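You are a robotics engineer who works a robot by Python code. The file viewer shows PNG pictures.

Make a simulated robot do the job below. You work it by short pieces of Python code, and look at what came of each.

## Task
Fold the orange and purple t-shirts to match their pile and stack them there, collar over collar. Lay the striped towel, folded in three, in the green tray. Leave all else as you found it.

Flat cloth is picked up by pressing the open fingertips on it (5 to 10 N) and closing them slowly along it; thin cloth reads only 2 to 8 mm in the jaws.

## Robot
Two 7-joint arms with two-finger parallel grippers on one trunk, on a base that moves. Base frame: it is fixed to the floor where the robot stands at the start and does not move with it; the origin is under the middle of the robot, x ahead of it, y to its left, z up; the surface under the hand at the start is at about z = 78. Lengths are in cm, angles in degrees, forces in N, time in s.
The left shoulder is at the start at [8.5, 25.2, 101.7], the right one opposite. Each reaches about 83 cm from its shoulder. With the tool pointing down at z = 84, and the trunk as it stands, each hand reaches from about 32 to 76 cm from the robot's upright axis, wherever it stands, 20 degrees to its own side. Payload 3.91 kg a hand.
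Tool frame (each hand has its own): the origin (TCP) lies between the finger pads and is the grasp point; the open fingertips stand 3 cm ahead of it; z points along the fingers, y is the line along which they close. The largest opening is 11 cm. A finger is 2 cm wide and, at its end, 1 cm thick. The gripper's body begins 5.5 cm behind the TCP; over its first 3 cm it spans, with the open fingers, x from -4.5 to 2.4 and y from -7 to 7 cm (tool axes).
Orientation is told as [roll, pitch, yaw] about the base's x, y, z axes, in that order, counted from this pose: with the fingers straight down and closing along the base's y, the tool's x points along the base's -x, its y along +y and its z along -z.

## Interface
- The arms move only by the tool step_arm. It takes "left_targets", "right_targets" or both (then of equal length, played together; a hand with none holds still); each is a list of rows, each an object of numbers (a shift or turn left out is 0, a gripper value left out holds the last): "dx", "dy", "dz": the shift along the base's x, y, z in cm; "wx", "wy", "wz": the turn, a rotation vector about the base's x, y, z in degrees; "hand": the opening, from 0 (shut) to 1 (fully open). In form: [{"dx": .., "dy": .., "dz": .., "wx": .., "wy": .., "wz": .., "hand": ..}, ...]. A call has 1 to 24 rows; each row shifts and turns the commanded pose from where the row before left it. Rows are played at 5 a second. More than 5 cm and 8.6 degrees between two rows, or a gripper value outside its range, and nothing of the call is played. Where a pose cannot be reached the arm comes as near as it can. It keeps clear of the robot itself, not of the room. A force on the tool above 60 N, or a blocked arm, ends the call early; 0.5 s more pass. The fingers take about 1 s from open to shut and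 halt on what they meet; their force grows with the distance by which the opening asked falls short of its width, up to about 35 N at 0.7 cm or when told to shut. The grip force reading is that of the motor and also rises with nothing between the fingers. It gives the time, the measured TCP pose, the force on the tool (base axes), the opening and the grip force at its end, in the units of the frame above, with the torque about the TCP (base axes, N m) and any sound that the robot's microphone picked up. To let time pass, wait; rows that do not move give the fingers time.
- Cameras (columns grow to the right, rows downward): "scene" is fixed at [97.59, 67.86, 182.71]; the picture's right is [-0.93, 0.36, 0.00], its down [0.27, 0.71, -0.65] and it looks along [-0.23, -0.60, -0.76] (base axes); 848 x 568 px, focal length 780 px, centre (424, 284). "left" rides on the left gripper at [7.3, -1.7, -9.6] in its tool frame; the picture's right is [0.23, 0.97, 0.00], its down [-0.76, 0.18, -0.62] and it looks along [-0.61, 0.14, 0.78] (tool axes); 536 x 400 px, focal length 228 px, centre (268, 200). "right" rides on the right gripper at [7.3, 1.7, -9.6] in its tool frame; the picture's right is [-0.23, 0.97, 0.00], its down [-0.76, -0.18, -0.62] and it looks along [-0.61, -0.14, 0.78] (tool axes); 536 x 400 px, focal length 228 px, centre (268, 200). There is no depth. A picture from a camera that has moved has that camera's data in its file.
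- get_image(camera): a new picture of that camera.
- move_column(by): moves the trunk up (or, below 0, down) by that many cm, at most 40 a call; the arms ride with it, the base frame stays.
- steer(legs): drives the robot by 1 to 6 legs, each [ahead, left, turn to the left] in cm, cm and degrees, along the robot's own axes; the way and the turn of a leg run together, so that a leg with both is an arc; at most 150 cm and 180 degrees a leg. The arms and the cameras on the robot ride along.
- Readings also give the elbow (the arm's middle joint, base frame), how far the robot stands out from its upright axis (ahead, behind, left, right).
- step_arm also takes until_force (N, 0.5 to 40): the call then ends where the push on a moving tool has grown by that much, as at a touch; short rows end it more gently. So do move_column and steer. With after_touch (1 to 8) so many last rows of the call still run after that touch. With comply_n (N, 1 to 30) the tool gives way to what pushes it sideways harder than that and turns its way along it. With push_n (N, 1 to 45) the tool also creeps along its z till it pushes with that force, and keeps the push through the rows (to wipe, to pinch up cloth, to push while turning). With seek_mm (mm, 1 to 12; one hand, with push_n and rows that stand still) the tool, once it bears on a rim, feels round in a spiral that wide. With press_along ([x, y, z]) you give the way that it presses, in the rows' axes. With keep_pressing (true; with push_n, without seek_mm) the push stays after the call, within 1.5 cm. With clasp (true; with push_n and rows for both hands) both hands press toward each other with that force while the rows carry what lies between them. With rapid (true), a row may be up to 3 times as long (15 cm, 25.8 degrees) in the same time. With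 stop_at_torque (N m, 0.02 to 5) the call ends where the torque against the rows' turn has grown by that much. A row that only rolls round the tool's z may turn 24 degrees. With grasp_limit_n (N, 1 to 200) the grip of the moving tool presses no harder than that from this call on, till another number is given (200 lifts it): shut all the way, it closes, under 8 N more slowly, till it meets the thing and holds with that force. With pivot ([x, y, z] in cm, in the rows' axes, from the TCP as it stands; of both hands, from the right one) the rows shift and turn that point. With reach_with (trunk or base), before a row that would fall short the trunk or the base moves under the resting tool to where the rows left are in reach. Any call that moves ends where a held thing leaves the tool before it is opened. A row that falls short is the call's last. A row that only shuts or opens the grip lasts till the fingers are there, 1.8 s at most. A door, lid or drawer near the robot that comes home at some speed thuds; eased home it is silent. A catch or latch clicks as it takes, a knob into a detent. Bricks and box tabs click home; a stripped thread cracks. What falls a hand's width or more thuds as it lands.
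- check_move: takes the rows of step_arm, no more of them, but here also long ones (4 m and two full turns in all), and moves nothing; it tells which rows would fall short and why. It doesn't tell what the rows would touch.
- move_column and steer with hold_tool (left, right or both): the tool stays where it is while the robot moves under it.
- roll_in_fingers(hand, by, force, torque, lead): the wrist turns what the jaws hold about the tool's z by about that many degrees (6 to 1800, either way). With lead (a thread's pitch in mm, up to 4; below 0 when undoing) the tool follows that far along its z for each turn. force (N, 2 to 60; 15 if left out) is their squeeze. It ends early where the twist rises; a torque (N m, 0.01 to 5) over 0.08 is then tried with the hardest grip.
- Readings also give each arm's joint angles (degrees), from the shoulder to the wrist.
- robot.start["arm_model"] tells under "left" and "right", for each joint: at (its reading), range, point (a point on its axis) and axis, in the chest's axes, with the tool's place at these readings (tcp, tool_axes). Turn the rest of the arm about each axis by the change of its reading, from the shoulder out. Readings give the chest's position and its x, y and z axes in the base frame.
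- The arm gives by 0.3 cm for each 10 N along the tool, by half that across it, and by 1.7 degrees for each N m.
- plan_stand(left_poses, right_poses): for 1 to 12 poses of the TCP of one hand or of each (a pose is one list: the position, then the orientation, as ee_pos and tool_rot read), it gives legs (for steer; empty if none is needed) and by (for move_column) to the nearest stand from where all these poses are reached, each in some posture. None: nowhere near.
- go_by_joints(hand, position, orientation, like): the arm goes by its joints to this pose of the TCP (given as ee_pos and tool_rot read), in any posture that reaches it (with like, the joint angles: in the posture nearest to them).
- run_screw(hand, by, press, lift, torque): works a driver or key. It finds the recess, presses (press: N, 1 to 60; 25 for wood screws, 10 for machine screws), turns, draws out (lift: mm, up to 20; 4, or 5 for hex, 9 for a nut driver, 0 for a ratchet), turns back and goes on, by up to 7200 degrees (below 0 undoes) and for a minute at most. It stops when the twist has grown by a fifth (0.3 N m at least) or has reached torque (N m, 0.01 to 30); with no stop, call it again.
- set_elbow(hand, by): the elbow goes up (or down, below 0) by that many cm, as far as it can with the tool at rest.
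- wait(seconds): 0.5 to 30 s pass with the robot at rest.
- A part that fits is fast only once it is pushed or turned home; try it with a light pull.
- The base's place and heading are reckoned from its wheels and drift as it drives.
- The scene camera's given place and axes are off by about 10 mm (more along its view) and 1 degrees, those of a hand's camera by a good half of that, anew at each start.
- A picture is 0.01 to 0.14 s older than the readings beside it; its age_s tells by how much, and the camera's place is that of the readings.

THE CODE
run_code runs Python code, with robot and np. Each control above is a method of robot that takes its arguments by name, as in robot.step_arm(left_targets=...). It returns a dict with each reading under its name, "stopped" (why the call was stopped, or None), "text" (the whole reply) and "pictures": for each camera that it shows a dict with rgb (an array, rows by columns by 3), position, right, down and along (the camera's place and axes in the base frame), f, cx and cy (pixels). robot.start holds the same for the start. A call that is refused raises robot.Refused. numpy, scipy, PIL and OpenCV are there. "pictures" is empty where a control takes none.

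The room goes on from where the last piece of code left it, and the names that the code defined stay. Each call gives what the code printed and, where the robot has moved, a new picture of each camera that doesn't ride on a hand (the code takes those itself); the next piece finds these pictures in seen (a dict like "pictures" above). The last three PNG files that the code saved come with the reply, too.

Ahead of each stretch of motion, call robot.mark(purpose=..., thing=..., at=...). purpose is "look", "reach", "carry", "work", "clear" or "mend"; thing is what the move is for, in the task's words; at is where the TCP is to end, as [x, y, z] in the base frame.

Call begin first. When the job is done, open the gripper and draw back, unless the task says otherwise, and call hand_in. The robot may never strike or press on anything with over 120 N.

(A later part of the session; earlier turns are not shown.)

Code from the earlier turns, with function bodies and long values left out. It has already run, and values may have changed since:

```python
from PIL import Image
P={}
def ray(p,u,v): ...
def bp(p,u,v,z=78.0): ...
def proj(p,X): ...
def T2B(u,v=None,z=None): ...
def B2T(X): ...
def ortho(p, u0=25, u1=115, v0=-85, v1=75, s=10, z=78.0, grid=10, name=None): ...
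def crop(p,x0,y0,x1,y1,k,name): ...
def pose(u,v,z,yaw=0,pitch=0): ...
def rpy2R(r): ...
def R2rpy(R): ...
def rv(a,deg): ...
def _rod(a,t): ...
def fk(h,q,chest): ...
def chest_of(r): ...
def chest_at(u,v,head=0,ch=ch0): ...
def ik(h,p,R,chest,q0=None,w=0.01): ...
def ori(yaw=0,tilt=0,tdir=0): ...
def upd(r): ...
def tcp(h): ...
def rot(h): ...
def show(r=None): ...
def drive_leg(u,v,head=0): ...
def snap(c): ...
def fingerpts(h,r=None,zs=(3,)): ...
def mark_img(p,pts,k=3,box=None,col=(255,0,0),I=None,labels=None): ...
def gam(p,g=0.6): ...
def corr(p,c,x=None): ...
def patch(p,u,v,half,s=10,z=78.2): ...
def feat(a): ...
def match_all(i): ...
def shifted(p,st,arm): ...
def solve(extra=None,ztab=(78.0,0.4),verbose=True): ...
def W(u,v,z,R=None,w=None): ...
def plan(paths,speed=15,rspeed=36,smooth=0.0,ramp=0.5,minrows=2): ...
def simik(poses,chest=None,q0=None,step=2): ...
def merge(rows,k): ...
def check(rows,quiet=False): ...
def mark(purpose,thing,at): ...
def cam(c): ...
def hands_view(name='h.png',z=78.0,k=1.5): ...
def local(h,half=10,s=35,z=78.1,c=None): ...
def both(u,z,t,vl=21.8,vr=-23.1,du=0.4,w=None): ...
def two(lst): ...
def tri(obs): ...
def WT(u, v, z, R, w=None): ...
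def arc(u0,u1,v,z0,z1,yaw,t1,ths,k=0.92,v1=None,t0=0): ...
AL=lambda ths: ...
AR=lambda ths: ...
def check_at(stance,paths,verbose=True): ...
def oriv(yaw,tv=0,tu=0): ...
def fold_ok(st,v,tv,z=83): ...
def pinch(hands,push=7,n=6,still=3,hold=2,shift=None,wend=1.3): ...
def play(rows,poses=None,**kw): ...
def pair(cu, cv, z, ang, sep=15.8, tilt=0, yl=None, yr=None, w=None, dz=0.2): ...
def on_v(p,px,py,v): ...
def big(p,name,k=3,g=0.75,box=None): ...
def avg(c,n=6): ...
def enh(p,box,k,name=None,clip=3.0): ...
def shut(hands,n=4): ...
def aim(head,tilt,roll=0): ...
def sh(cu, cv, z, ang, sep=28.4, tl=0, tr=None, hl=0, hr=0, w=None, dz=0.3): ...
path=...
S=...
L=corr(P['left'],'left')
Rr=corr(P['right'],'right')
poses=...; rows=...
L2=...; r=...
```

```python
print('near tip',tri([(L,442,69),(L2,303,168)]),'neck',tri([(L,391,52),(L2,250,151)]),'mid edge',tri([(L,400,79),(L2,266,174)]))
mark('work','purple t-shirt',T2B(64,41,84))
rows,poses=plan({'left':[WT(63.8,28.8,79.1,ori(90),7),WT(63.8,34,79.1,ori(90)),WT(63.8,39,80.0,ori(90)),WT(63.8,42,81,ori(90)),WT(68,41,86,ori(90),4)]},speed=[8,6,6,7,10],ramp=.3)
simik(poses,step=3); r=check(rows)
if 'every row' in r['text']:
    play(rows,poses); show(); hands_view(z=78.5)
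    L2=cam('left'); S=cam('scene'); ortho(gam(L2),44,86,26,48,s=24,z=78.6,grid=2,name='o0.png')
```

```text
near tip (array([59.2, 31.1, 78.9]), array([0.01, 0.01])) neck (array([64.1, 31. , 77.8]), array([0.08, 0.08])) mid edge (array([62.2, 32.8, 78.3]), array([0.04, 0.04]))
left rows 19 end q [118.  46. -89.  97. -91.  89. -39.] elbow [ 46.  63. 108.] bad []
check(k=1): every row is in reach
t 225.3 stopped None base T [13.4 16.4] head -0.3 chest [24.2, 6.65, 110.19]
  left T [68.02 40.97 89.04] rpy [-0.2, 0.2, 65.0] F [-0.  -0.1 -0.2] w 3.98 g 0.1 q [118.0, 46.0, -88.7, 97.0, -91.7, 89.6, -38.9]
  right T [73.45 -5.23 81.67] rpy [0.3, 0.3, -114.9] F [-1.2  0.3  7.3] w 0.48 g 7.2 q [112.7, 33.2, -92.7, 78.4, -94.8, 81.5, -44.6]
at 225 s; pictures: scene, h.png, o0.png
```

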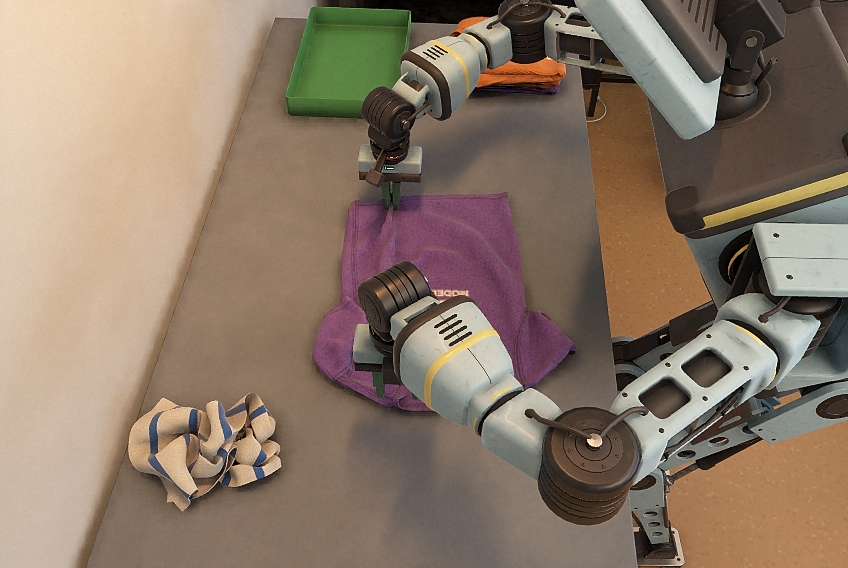

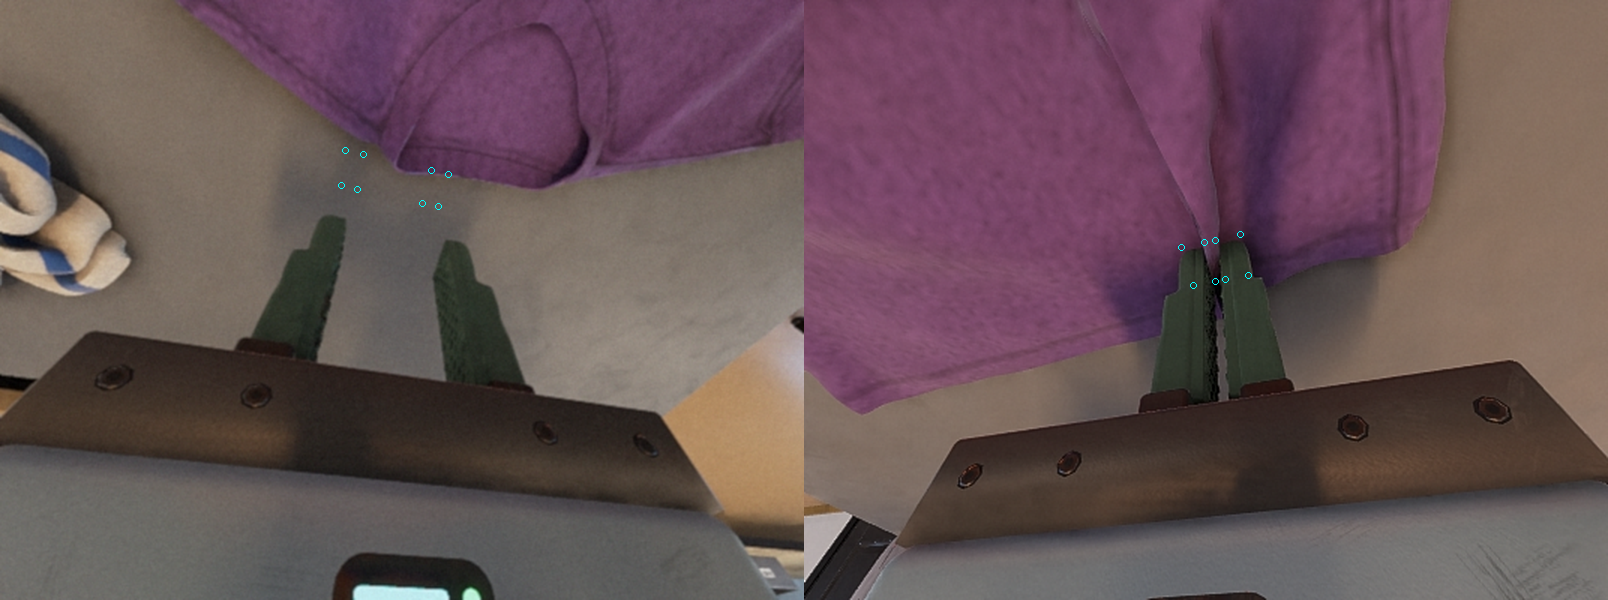

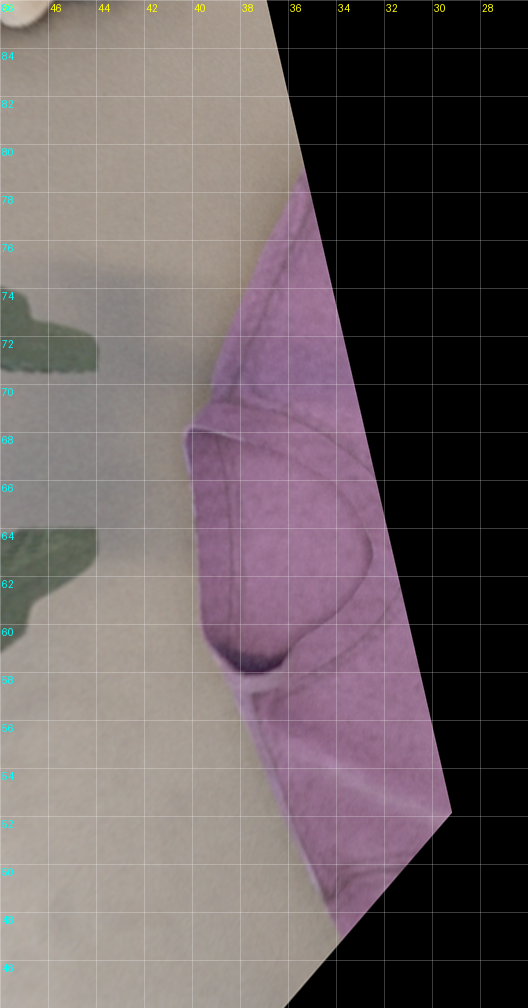

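```python
mark('reach','purple t-shirt',T2B(73.1,36.5,81.4))
rows,poses=plan({'left':[WT(73.1,36.5,82,ori(90),4.2),WT(73.1,36.5,78.9,ori(90),4.2)]},speed=[12,8],ramp=.3)
play(rows,poses)
r=pinch(['left'],n=7,push=7,still=4,hold=3); show(); hands_view(z=78.5)
def jap(u,z,t,w=None,vl=36.7,vr=-5.3): return WT(u-.15,vl,z,ori(90,t,0),w),WT(u+.15,vr,z+.3,ori(-90,t,0),w)
rows,poses=plan(two([jap(74,85,5),jap(80,102,28),jap(87,117.5,50)]),speed=16,smooth=0.25)
simik(poses,step=3); r=check(rows)
for ue,te in((47,0),(47,10),(48,15),(46,10)):
    a=jap(80,110,45); b=jap(ue,79.8,te); print(ue,te,end=' '); check_at((13.4,16.4,-0.3),{'left':[a[0],b[0]],'right':[a[1],b[1]]})
```

```text
t 235.3 stopped None base T [13.4 16.4] head -0.3 chest [24.16, 6.64, 110.18]
  left T [73.06 36.45 81.34] rpy [-0.2, 0.1, 64.9] F [-0.1 -0.7  6.7] w 0.47 g 4.6 q [111.9, 33.0, -92.0, 79.7, -95.8, 82.1, -42.7]
  right T [73.43 -5.24 81.67] rpy [0.4, 0.4, -114.9] F [-0.7  0.6  6.6] w 0.48 g 7.2 q [112.7, 33.2, -92.7, 78.4, -94.9, 81.5, -44.6]
left rows 16 end q [ 140.   31.  -82.   76. -113.   76.  -44.] elbow [ 49.  56. 120.] bad []
right rows 16 end q [ 141.   31.  -83.   74. -112.   75.  -46.] elbow [ 49. -24. 120.] bad []
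check(k=1): every row is in reach
47 0 (13.4, 16.4, -0.3) every row is in reach
47 10 (13.4, 16.4, -0.3) left hand would fall short: row 2 (row 2: joint 4 at its end (1 is at the shoulder); short by 5.6 cm and 4.0 degrees; the last pose is in reach with the trunk moved by 5.0 cm; with reach_with the robot looks for a place from which the rows are in reach) | right hand would fall short: row 2 (row 2: joint 4 at its end (1 is at the shoulder); short by 4.9 cm and 4.0 degrees; the last pose is in reach with the trunk moved 
48 15 (13.4, 16.4, -0.3) left hand would fall short: row 2 (row 2: joint 4 at its end (1 is at the shoulder); short by 7.2 cm and 5.0 degrees; the last pose is in reach with the trunk moved by 5.0 cm; with reach_with the robot looks for a place from which the rows are in reach) | right hand would fall short: row 2 (row 2: joint 4 at its end (1 is at the shoulder); short by 6.6 cm and 4.0 degrees; the last pose is in reach with the trunk moved 
46 10 (13.4, 16.4, -0.3) left hand would fall short: row 2 (row 2: joint 4 at its end (1 is at the shoulder); short by 8.0 cm and 6.0 degrees; the last pose is in reach with the trunk moved by 5.0 cm; with reach_with the robot looks for a place from which the rows are in reach) | right hand would fall short: row 2 (row 2: joint 4 at its end (1 is at the shoulder); short by 7.2 cm and 6.0 degrees; the last pose is in reach with the trunk moved
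at 235 s; pictures: scene, h.png
```

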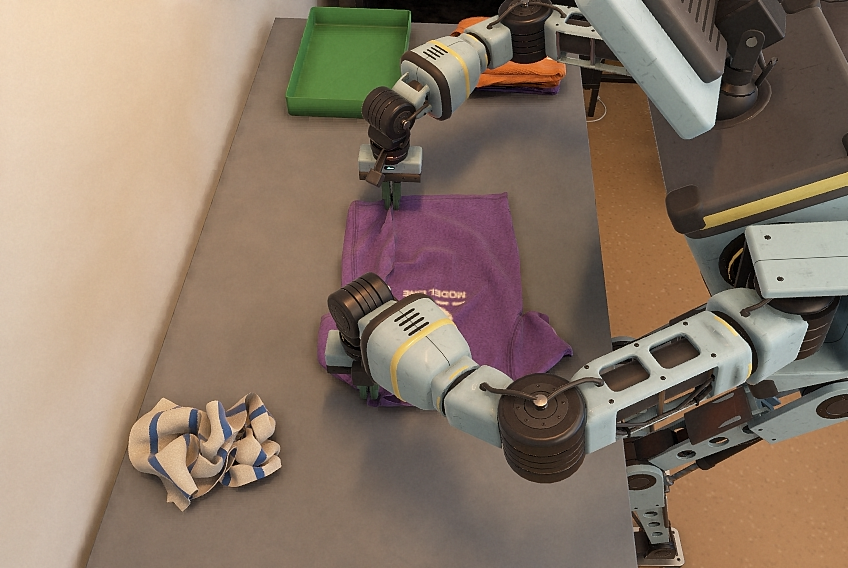

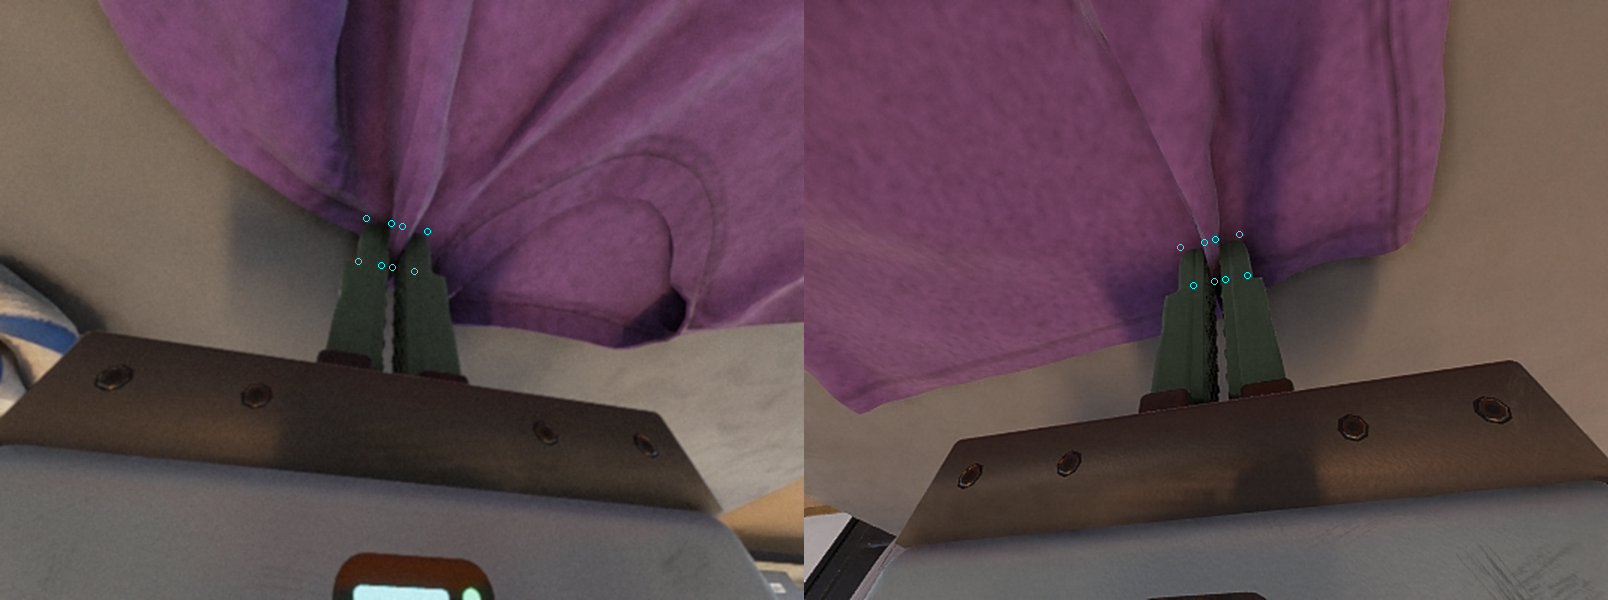

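```python
mark('work','purple t-shirt',T2B(85,36.7,119.5))
play(rows,poses); show(); hands_view()
S=cam('scene'); enh(S,(170,60,450,380),4,'c1.png',clip=2)
```

```text
t 239.0 stopped None base T [13.4 16.4] head -0.3 chest [24.23, 6.59, 110.29]
  left T [ 84.53  36.78 119.02] rpy [-49.9, -0.1, 65.3] F [0.  0.7 0.5] w 0.33 g 34.8 q [138.9, 31.7, -80.8, 77.0, -114.6, 77.1, -43.7]
  right T [ 84.87  -5.37 119.39] rpy [50.0, -0.1, -114.8] F [-1.4 -0.6 -1.5] w 0.45 g 6.4 q [140.1, 31.5, -82.4, 75.0, -112.6, 75.3, -45.7]
at 240 s; pictures: scene, h.png, c1.png
```

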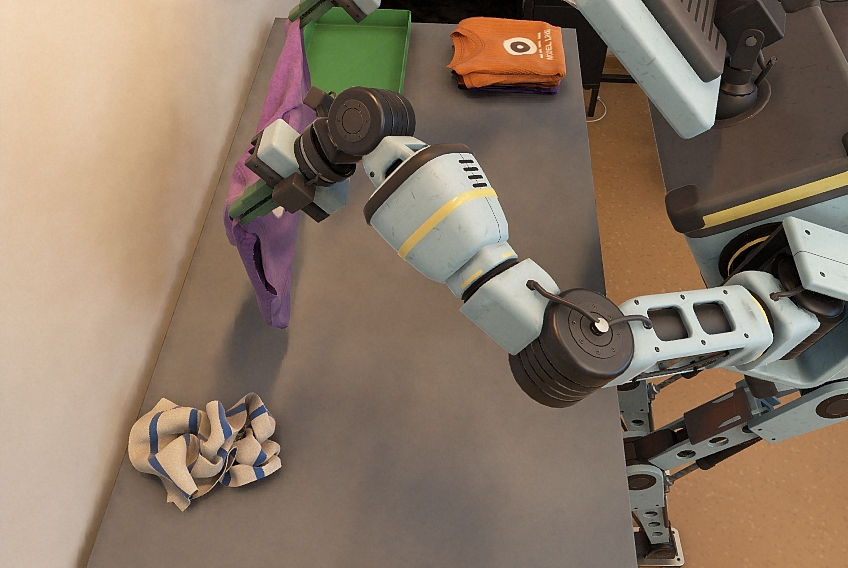

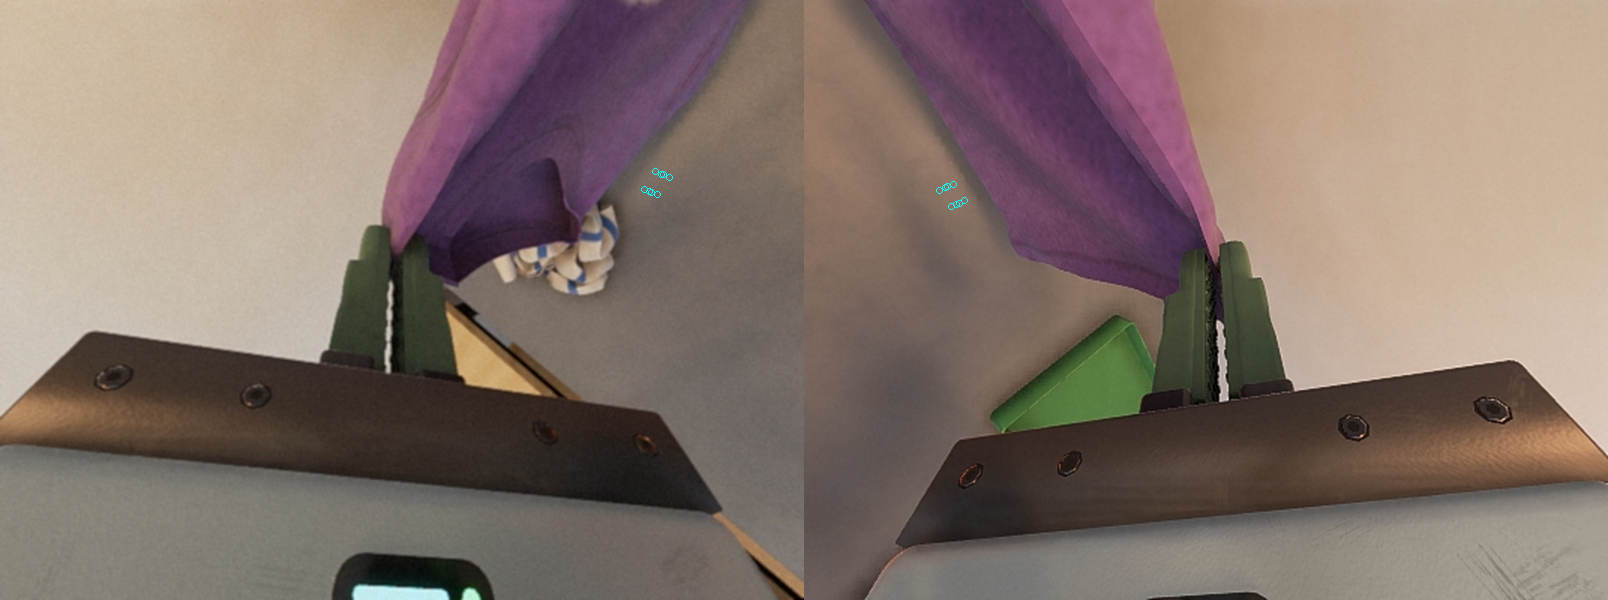

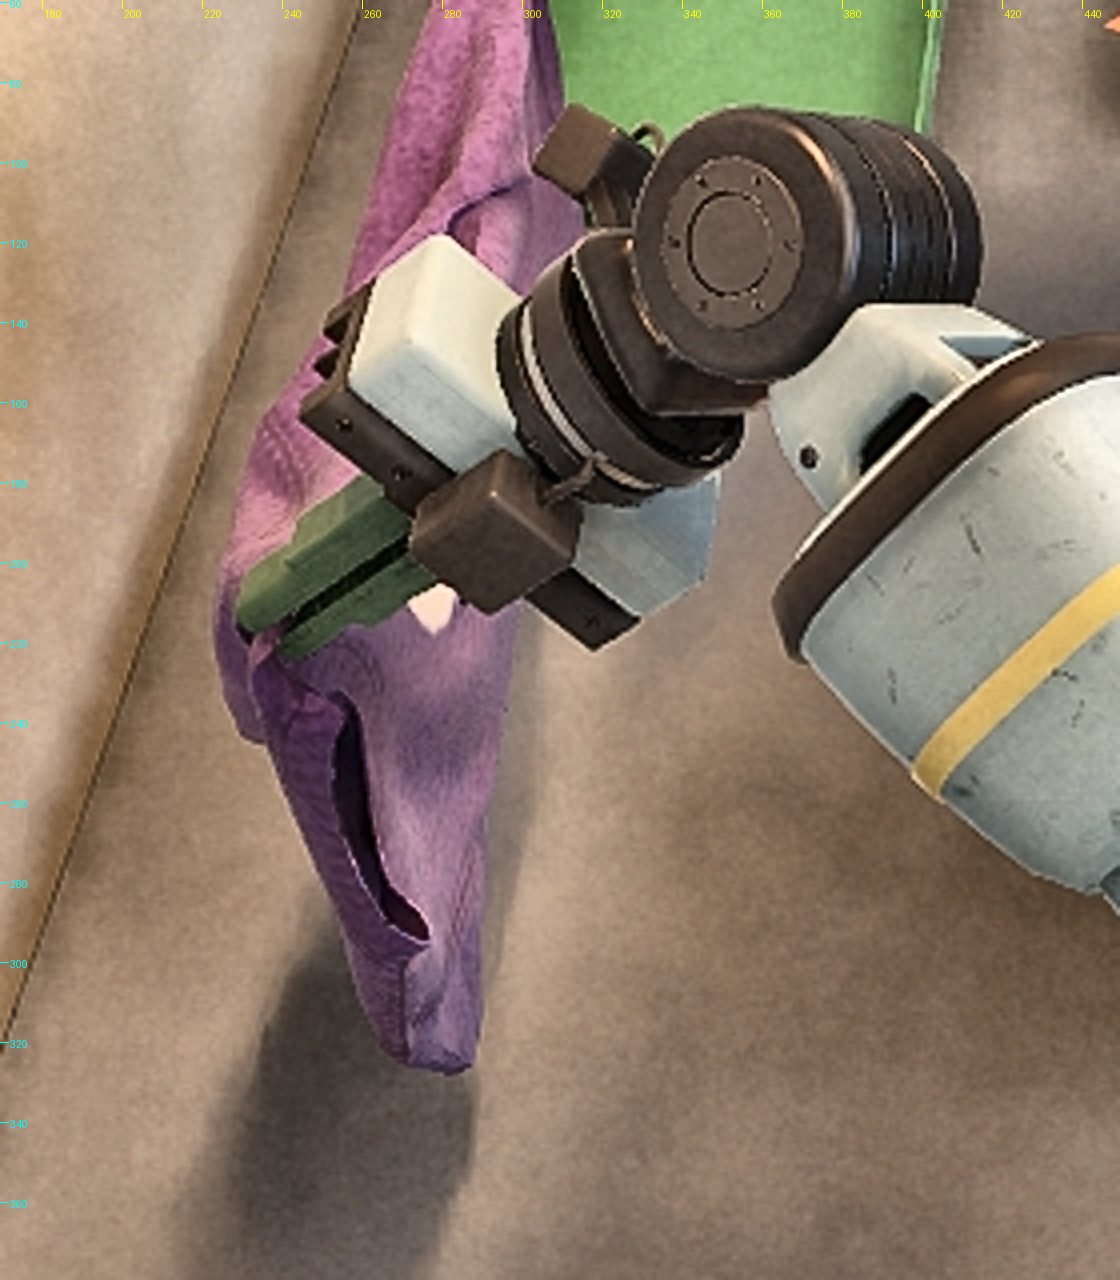

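```python
show()
p=cam('scene')
from PIL import Image
Image.fromarray(p['rgb']).save('s.png')
enh(p,(150,130,520,420),3,'e.png')
```

```text
t 239.0 stopped None base T [13.4 16.4] head -0.3 chest [24.23, 6.59, 110.29]
  left T [ 84.53  36.78 119.02] rpy [-49.9, -0.1, 65.3] F [0.  0.7 0.5] w 0.33 g 34.8 q [138.9, 31.7, -80.8, 77.0, -114.6, 77.1, -43.7]
  right T [ 84.87  -5.37 119.39] rpy [50.0, -0.1, -114.8] F [-1.4 -0.6 -1.5] w 0.45 g 6.4 q [140.1, 31.5, -82.4, 75.0, -112.6, 75.3, -45.7]
at 240 s; pictures: s.png, e.png
```

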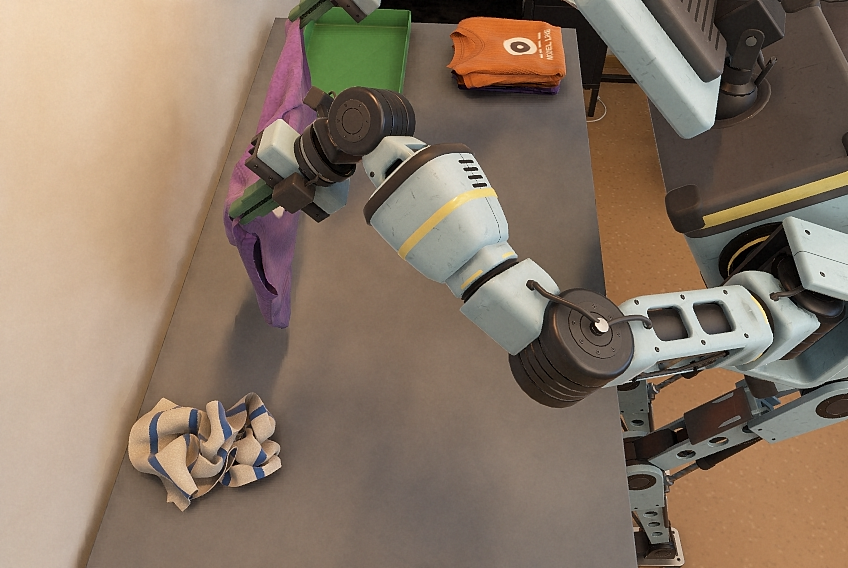

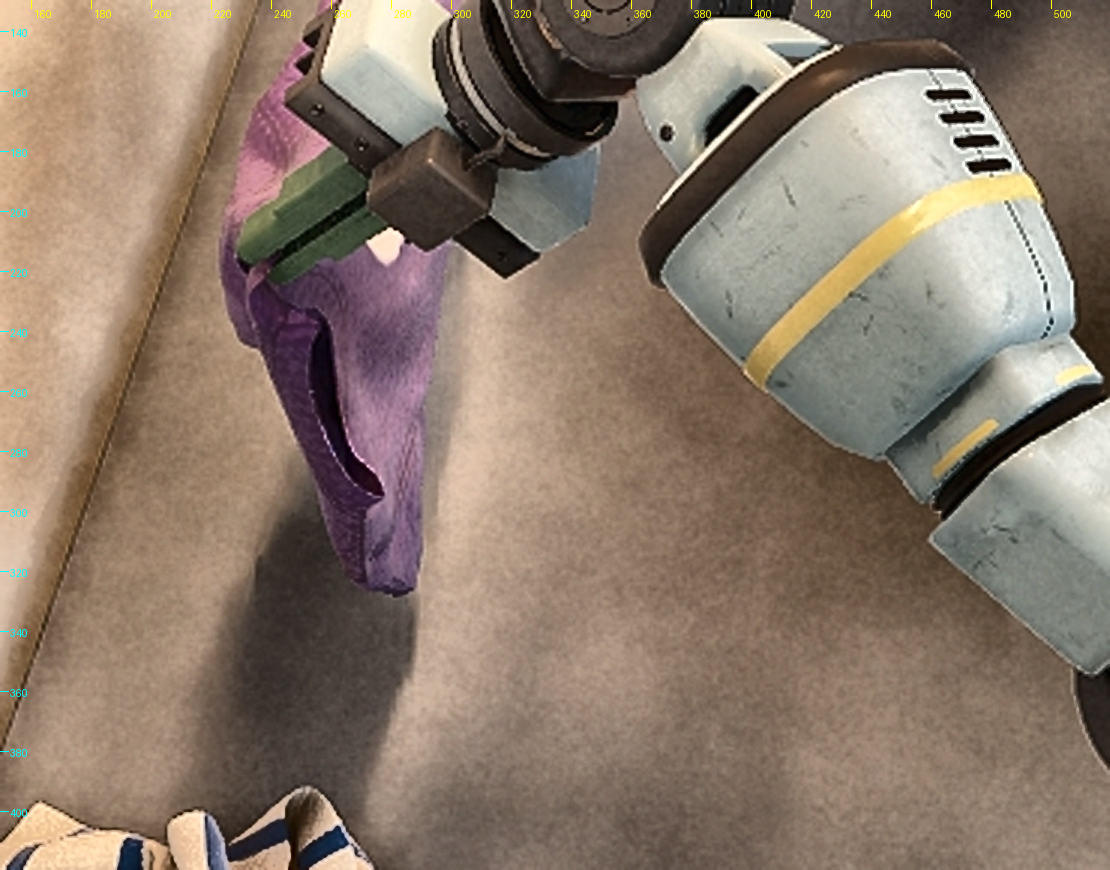

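```python
pl=cam('left'); pr=cam('right')
import cv2
a=np.hstack([pl['rgb'],pr['rgb']])
a=cv2.resize(a,None,fx=1.7,fy=1.7,interpolation=cv2.INTER_CUBIC)
a=(255*(a/255.)**0.7).astype(np.uint8)
Image.fromarray(a).save('h2.png')
```

```text
at 240 s; pictures: h2.png
```

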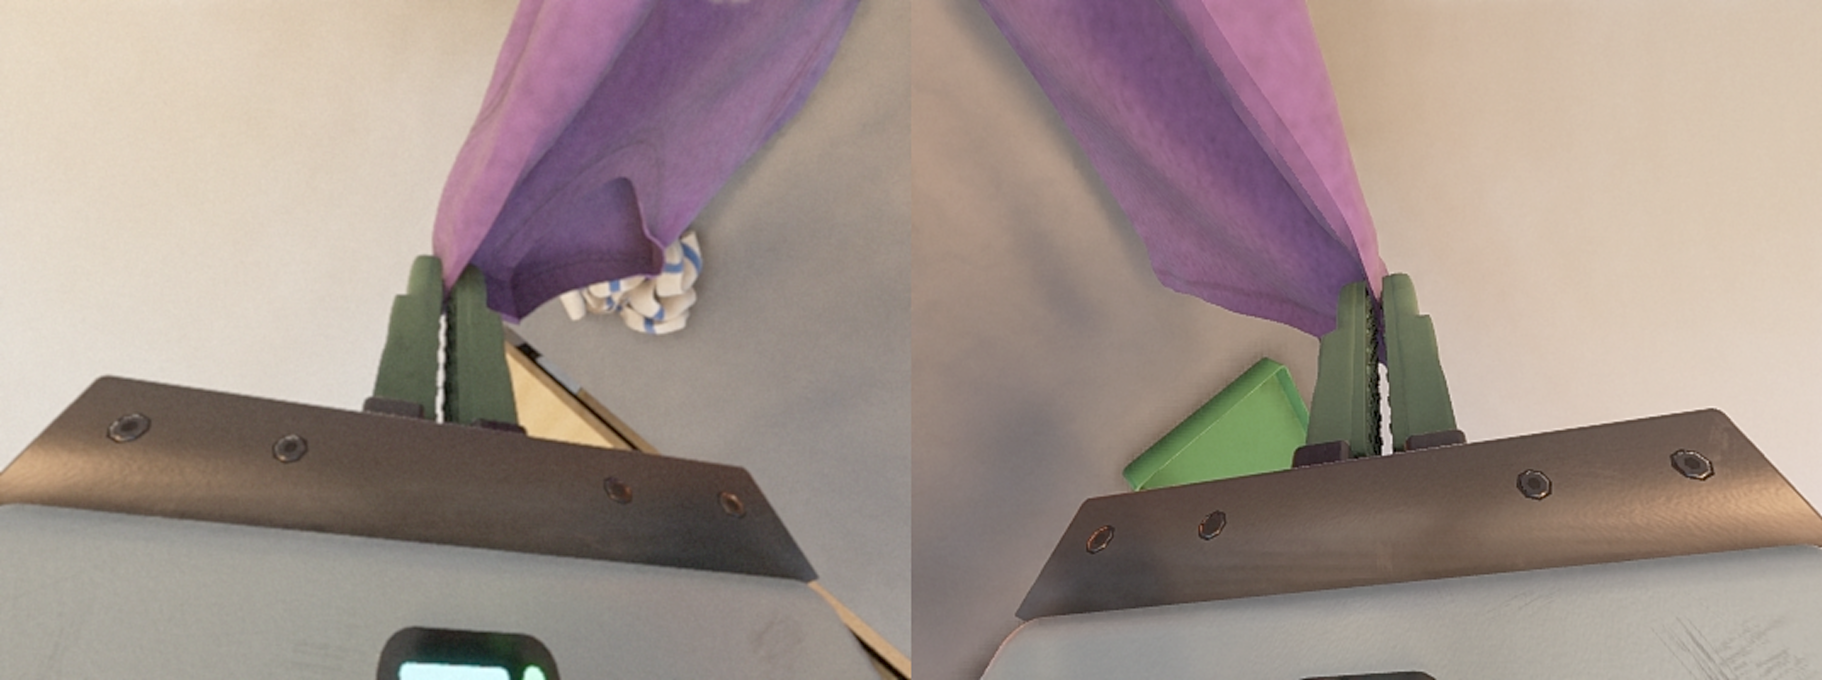

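```python
def on_u(p,px,py,u):
    d=np.array(p['along'])+np.array(p['right'])*(px-p['cx'])/p['f']+np.array(p['down'])*(py-p['cy'])/p['f']
    o=B2T(np.array(p['position'])); e=B2T(np.array(p['position'])+d)-o
    return o+e*(u-o[0])/e[0]
for px,py in [(283,327),(270,324),(288,322),(277,294),(256,234),(236,218),(228,243),(290,280),(297,215)]:
    print((px,py),[np.round(on_u(p,px,py,u),1) for u in (84,86,88)])
for z in (80,82,85,90): 
    for v in (20,25,30,35): print(z,v,np.round(proj(p,T2B(87,v,z))),end=' | ')
    print()
```

```text
(283, 327) [array([84. , 36.3, 93.2]), array([86. , 30.9, 85.9]), array([88. , 25.5, 78.6])]
(270, 324) [array([84. , 40.9, 99.9]), array([86. , 35.8, 93.1]), array([88. , 30.8, 86.3])]
(288, 322) [array([84. , 33.9, 91.2]), array([86. , 28.2, 83.7]), array([88. , 22.6, 76.2])]
(277, 294) [array([ 84. ,  35.8, 100. ]), array([86. , 30.3, 93.2]), array([88. , 24.9, 86.4])]
(256, 234) [array([ 84. ,  38.3, 114.4]), array([ 86. ,  33.1, 108.8]), array([ 88. ,  27.8, 103.2])]
(236, 218) [array([ 84. ,  43.1, 121.8]), array([ 86. ,  38.2, 116.8]), array([ 88. ,  33.3, 111.9])]
(228, 243) [array([ 84. ,  46.9, 121.9]), array([ 86. ,  42.3, 116.9]), array([ 88. ,  37.8, 112. ])]
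(290, 280) [array([84. , 29.2, 95.2]), array([86. , 23.2, 88. ]), array([88. , 17.2, 80.9])]
(297, 215) [array([84. , 20. , 99.5]), array([86. , 13.2, 92.7]), array([88. ,  6.4, 85.9])]
80 20 [294. 296.] | 80 25 [288. 320.] | 80 30 [283. 344.] | 80 35 [277. 370.] | 
82 20 [292. 289.] | 82 25 [287. 312.] | 82 30 [281. 337.] | 82 35 [275. 363.] | 
85 20 [290. 277.] | 85 25 [284. 301.] | 85 30 [279. 326.] | 85 35 [272. 352.] | 
90 20 [286. 257.] | 90 25 [280. 280.] | 90 30 [274. 306.] | 90 35 [267. 332.] |
at 240 s; pictures: none, as the robot has not moved
```

```python
wp=[jap(86,113.5,50),jap(78,107.5,44),jap(69.5,99.5,34),jap(61,94,22),jap(52.3,86.5,6),jap(47.3,79.7,0)]
rows,poses=plan(two(wp),speed=13,smooth=.2)
print(len(rows['left']))
try:
    print(simik(poses))
except Exception as e: print(e)
r=check(rows); print(r['text'] if isinstance(r,dict) else r)
```

```text
23
left rows 23 end q [ 111.   55.  -97.  140. -105.   85.   -4.] elbow [ 42.  67. 105.] bad []
right rows 23 end q [ 113.   56.  -99.  139. -104.   83.   -6.] elbow [ 41. -35. 106.] bad []
None
check(k=1): every row is in reach
every row is in reach
at 240 s; pictures: scene
```

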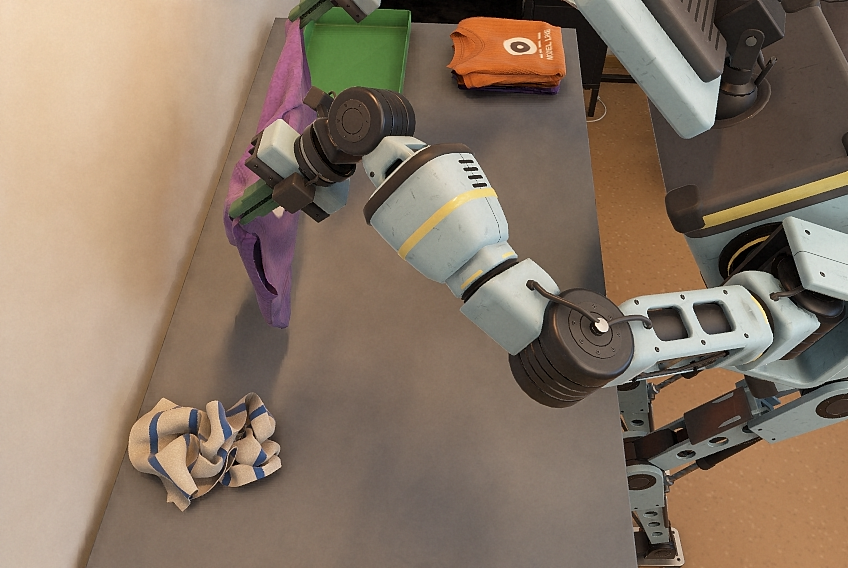

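```python
mark('work','purple t-shirt',wp[-1][0][0])
r=play(rows,poses)
show()
p=cam('scene')
ortho(p,30,110,-25,60,10,79,True,'o.png')
hands_view(z=79)
```

```text
t 245.5 stopped None base T [13.4 16.4] head -0.3 chest [24.23, 6.59, 110.27]
  left T [47.21 36.71 82.61] rpy [0.2, 0.1, 65.4] F [ 0.4 -0.1  0.1] w 0.33 g 35.4 q [111.5, 55.2, -98.1, 139.8, -104.8, 84.0, -3.7]
  right T [47.45 -5.3  82.95] rpy [-0.4, -0.2, -115.0] F [-0.2  0.  -0.4] w 0.44 g 6.3 q [113.5, 56.3, -99.2, 139.3, -103.5, 83.5, -6.1]
at 245 s; pictures: scene, o.png, h.png
```

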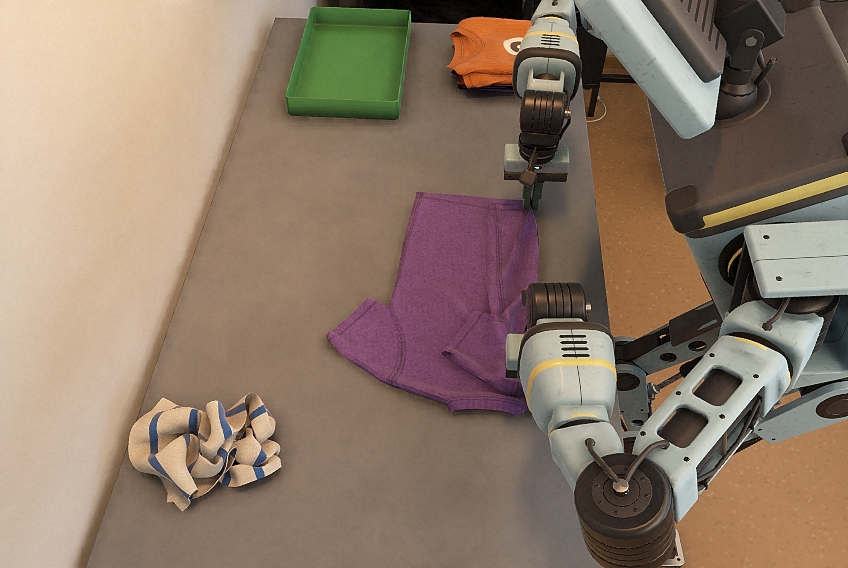

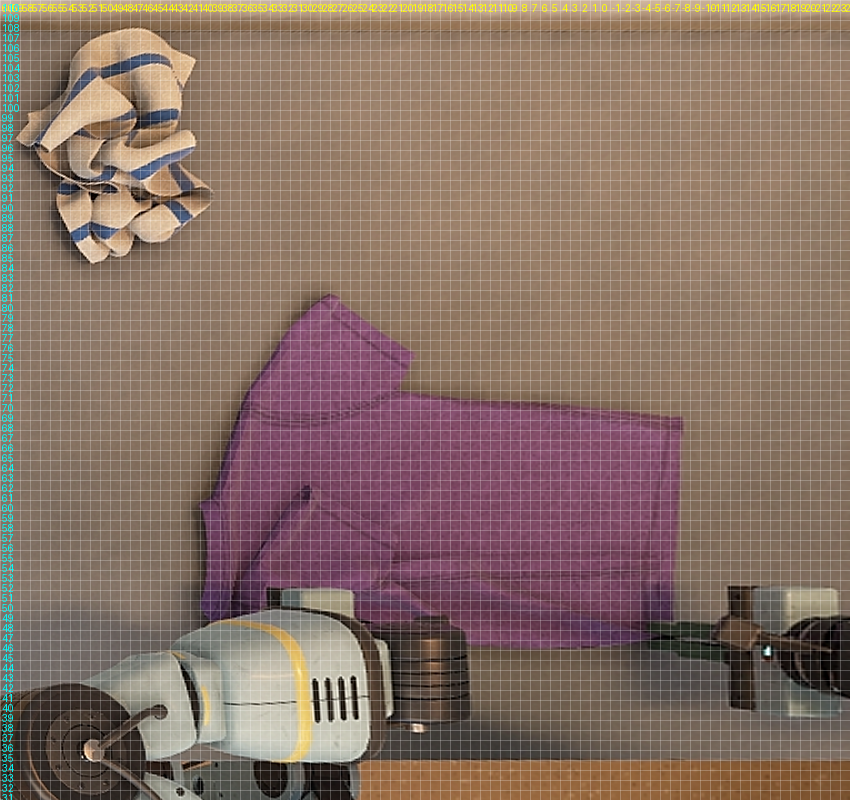

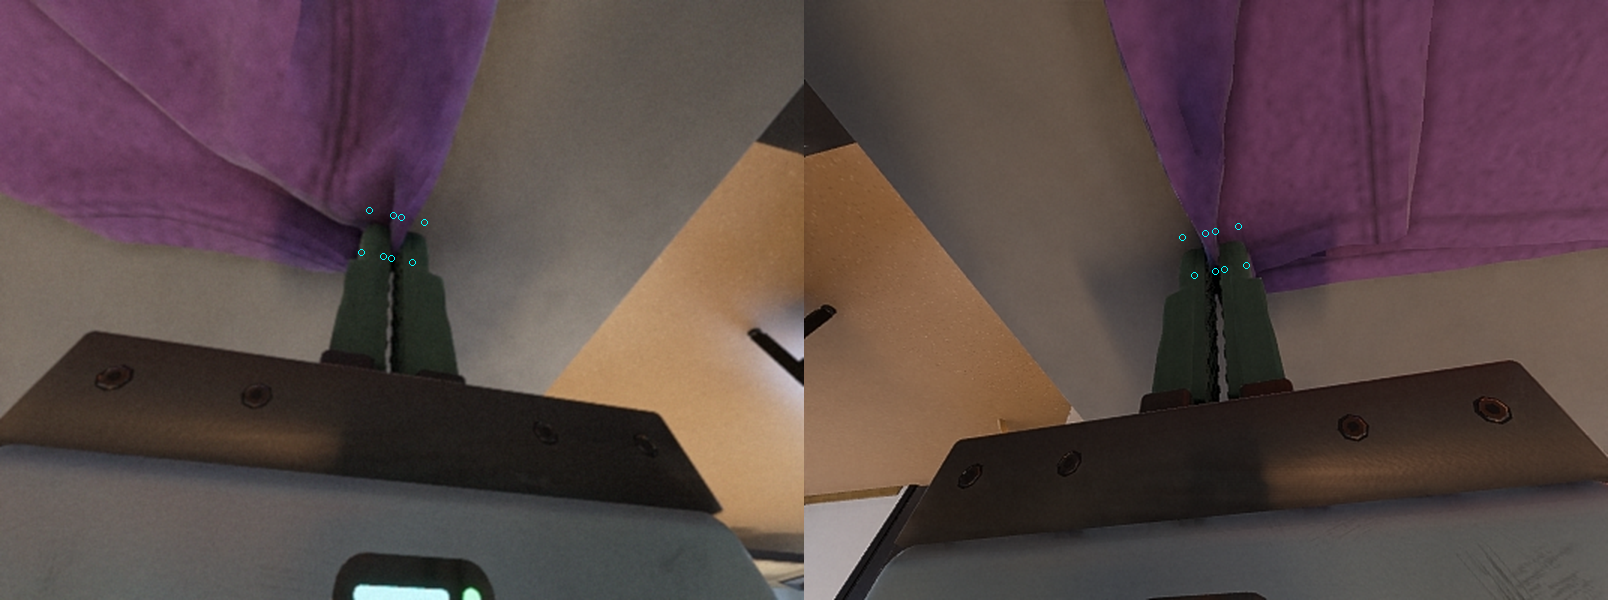

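```python
mark('clear','purple t-shirt',T2B(50,36.7,89))
wp=[jap(47.2,80.0,0,w=3.2),jap(47.6,85,0,w=3.6)]
wp.append((WT(62,32,88.5,ori(90,0),4.0),WT(57,-5.6,88.5,ori(-90,0),4.0)))
rows,poses=plan(two(wp),speed=[4,12,18],smooth=.15)
simik(poses)
r=check(rows)
if 'every row' in r['text']:
    r=play(rows,poses)
show()
p=cam('scene')
ortho(p,38,88,-15,45,15,79,5,'o.png')
hands_view(z=79)
```

```text
left rows 11 end q [122.  39. -90. 109. -89.  91. -20.] elbow [ 49.  60. 110.] bad []
right rows 11 end q [123.  52. -91. 122. -88.  90. -20.] elbow [ 44. -33. 110.] bad []
check(k=1): every row is in reach
t 248.2 stopped None base T [13.4 16.4] head -0.3 chest [24.24, 6.62, 110.34]
  left T [62.02 31.96 91.55] rpy [0.1, 0.0, 64.9] F [ 0.1  0.  -0.2] w 3.84 g 0.1 q [121.2, 39.0, -89.1, 109.0, -88.7, 91.2, -19.8]
  right T [56.97 -5.59 91.53] rpy [0.3, 0.0, -114.9] F [-0.3 -0.3 -0.3] w 4.06 g 0.0 q [122.5, 51.8, -90.5, 122.1, -88.4, 90.3, -19.9]
at 248 s; pictures: scene, o.png, h.png
```

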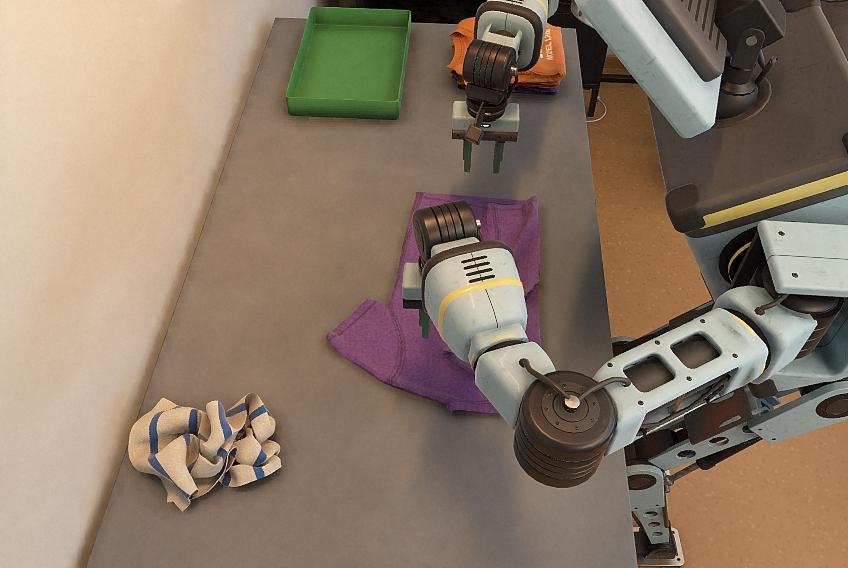

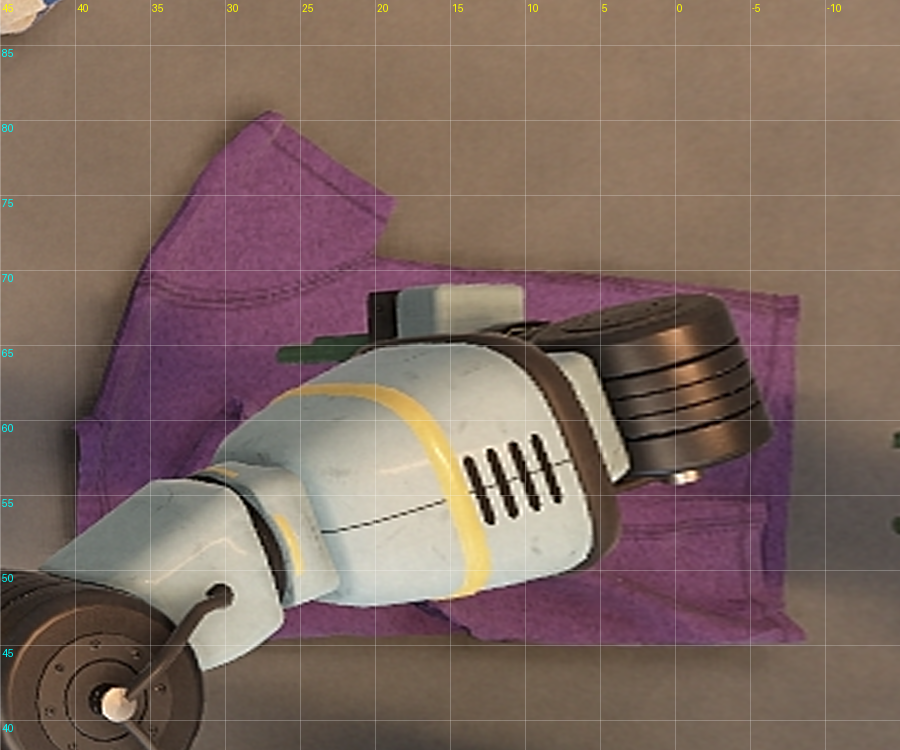

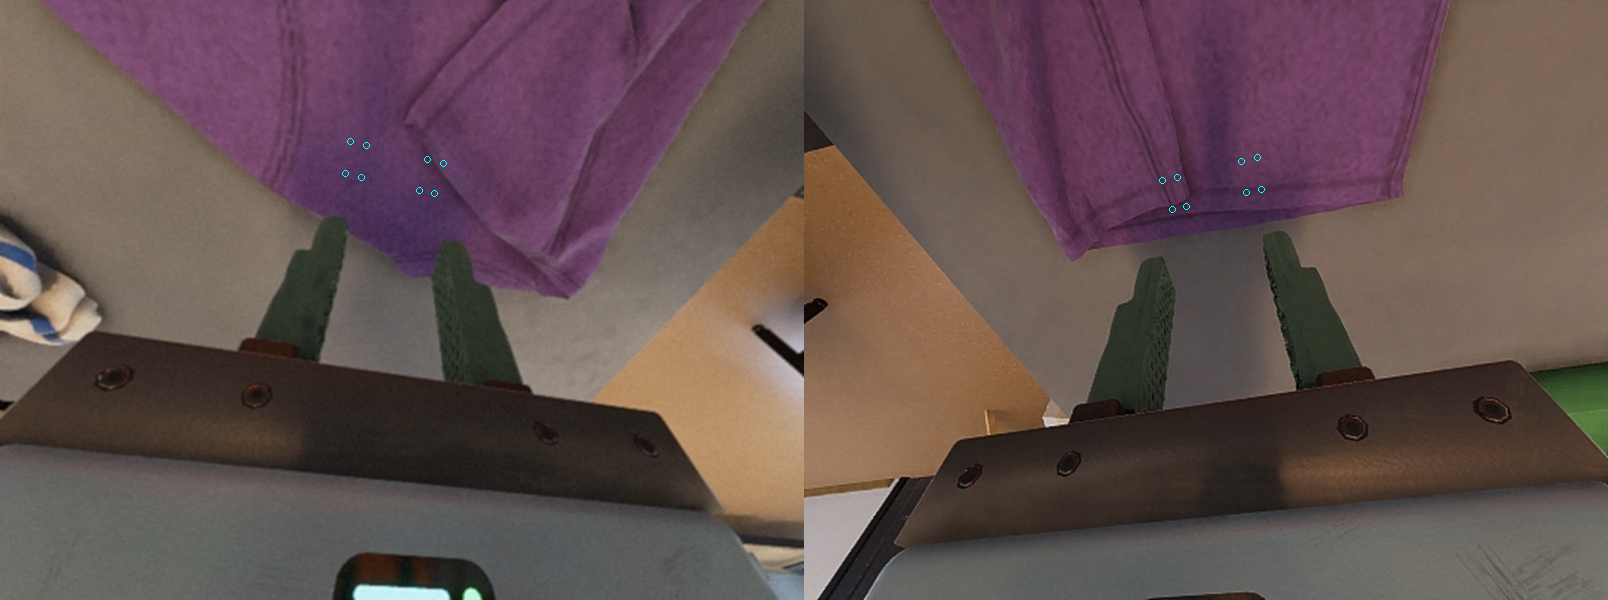

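```python
pl=cam('left'); pr=cam('right')
ortho(pl,38,88,10,45,18,79,5,'ol.png')
ortho(pr,38,80,-15,20,18,79,5,'or.png')
```

```text
at 248 s; pictures: ol.png, or.png
```

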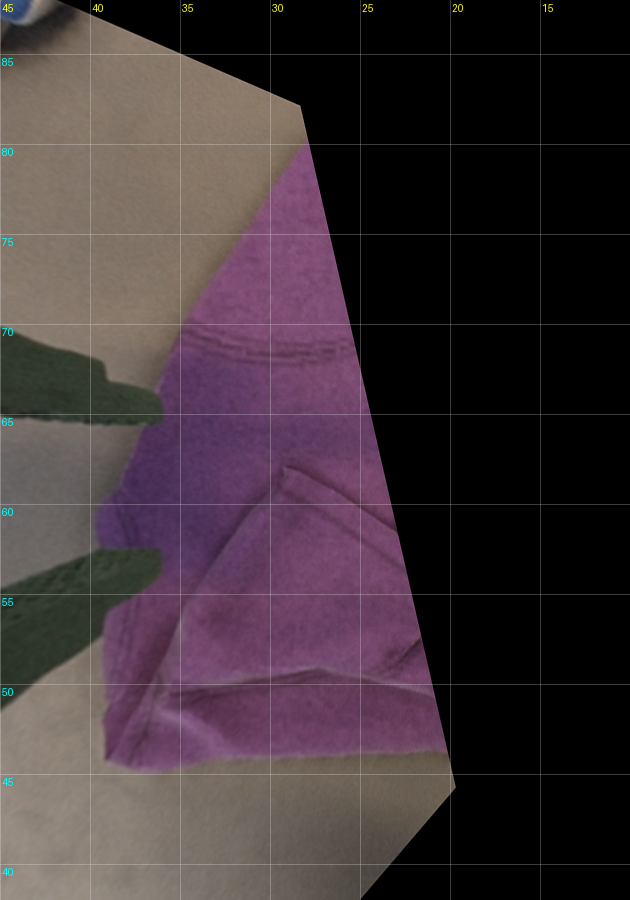

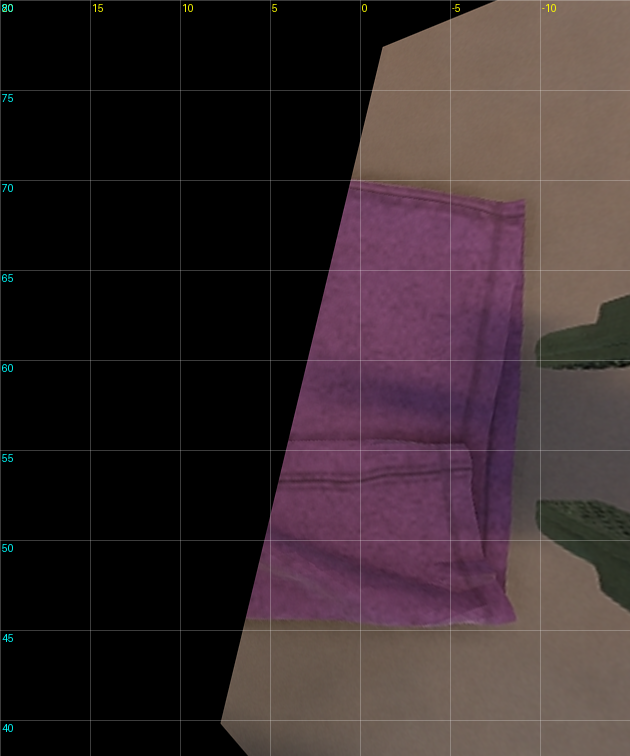

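```python
L=WT(77.8,26.6,82.5,ori(90,0),4.0); R_=WT(67.6,-6.8,82.5,ori(-90,-4,0),3.8)
mark('reach','purple t-shirt',L[0])
wp=[(WT(74,28,87,ori(90,0),4.0),WT(65,-6.5,87,ori(-90,-3,0),3.8)),(L,R_)]
rows,poses=plan(two(wp),speed=[18,12],smooth=.15)
simik(poses)
r=check(rows)
if 'every row' in r['text']:
    r=play(rows,poses)
show()
hands_view(z=79)
pl=cam('left'); pr=cam('right')
ortho(pl,68,88,17,37,30,79,1,'ol.png')
ortho(pr,58,78,-14,6,30,78.9,1,'or.png')
```

```text
left rows 9 end q [116.  14. -91.  58. -92.  86. -45.] elbow [ 54.  46. 107.] bad []
right rows 9 end q [117.  41. -93.  92. -90.  87. -39.] elbow [ 48. -29. 107.] bad []
check(k=1): every row is in reach
t 250.4 stopped None base T [13.4 16.4] head -0.3 chest [24.25, 6.62, 110.34]
  left T [77.79 26.61 85.5 ] rpy [-0.1, 0.0, 65.0] F [ 0.1 -0.  -0.2] w 3.84 g 0.0 q [115.6, 13.8, -90.5, 58.5, -93.1, 86.2, -45.0]
  right T [67.79 -6.78 85.45] rpy [-4.1, -0.1, -114.9] F [-0.2  0.  -0.3] w 3.76 g 0.1 q [116.6, 41.0, -93.2, 92.4, -89.9, 87.2, -38.9]
at 250 s; pictures: scene, h.png, ol.png, or.png
```

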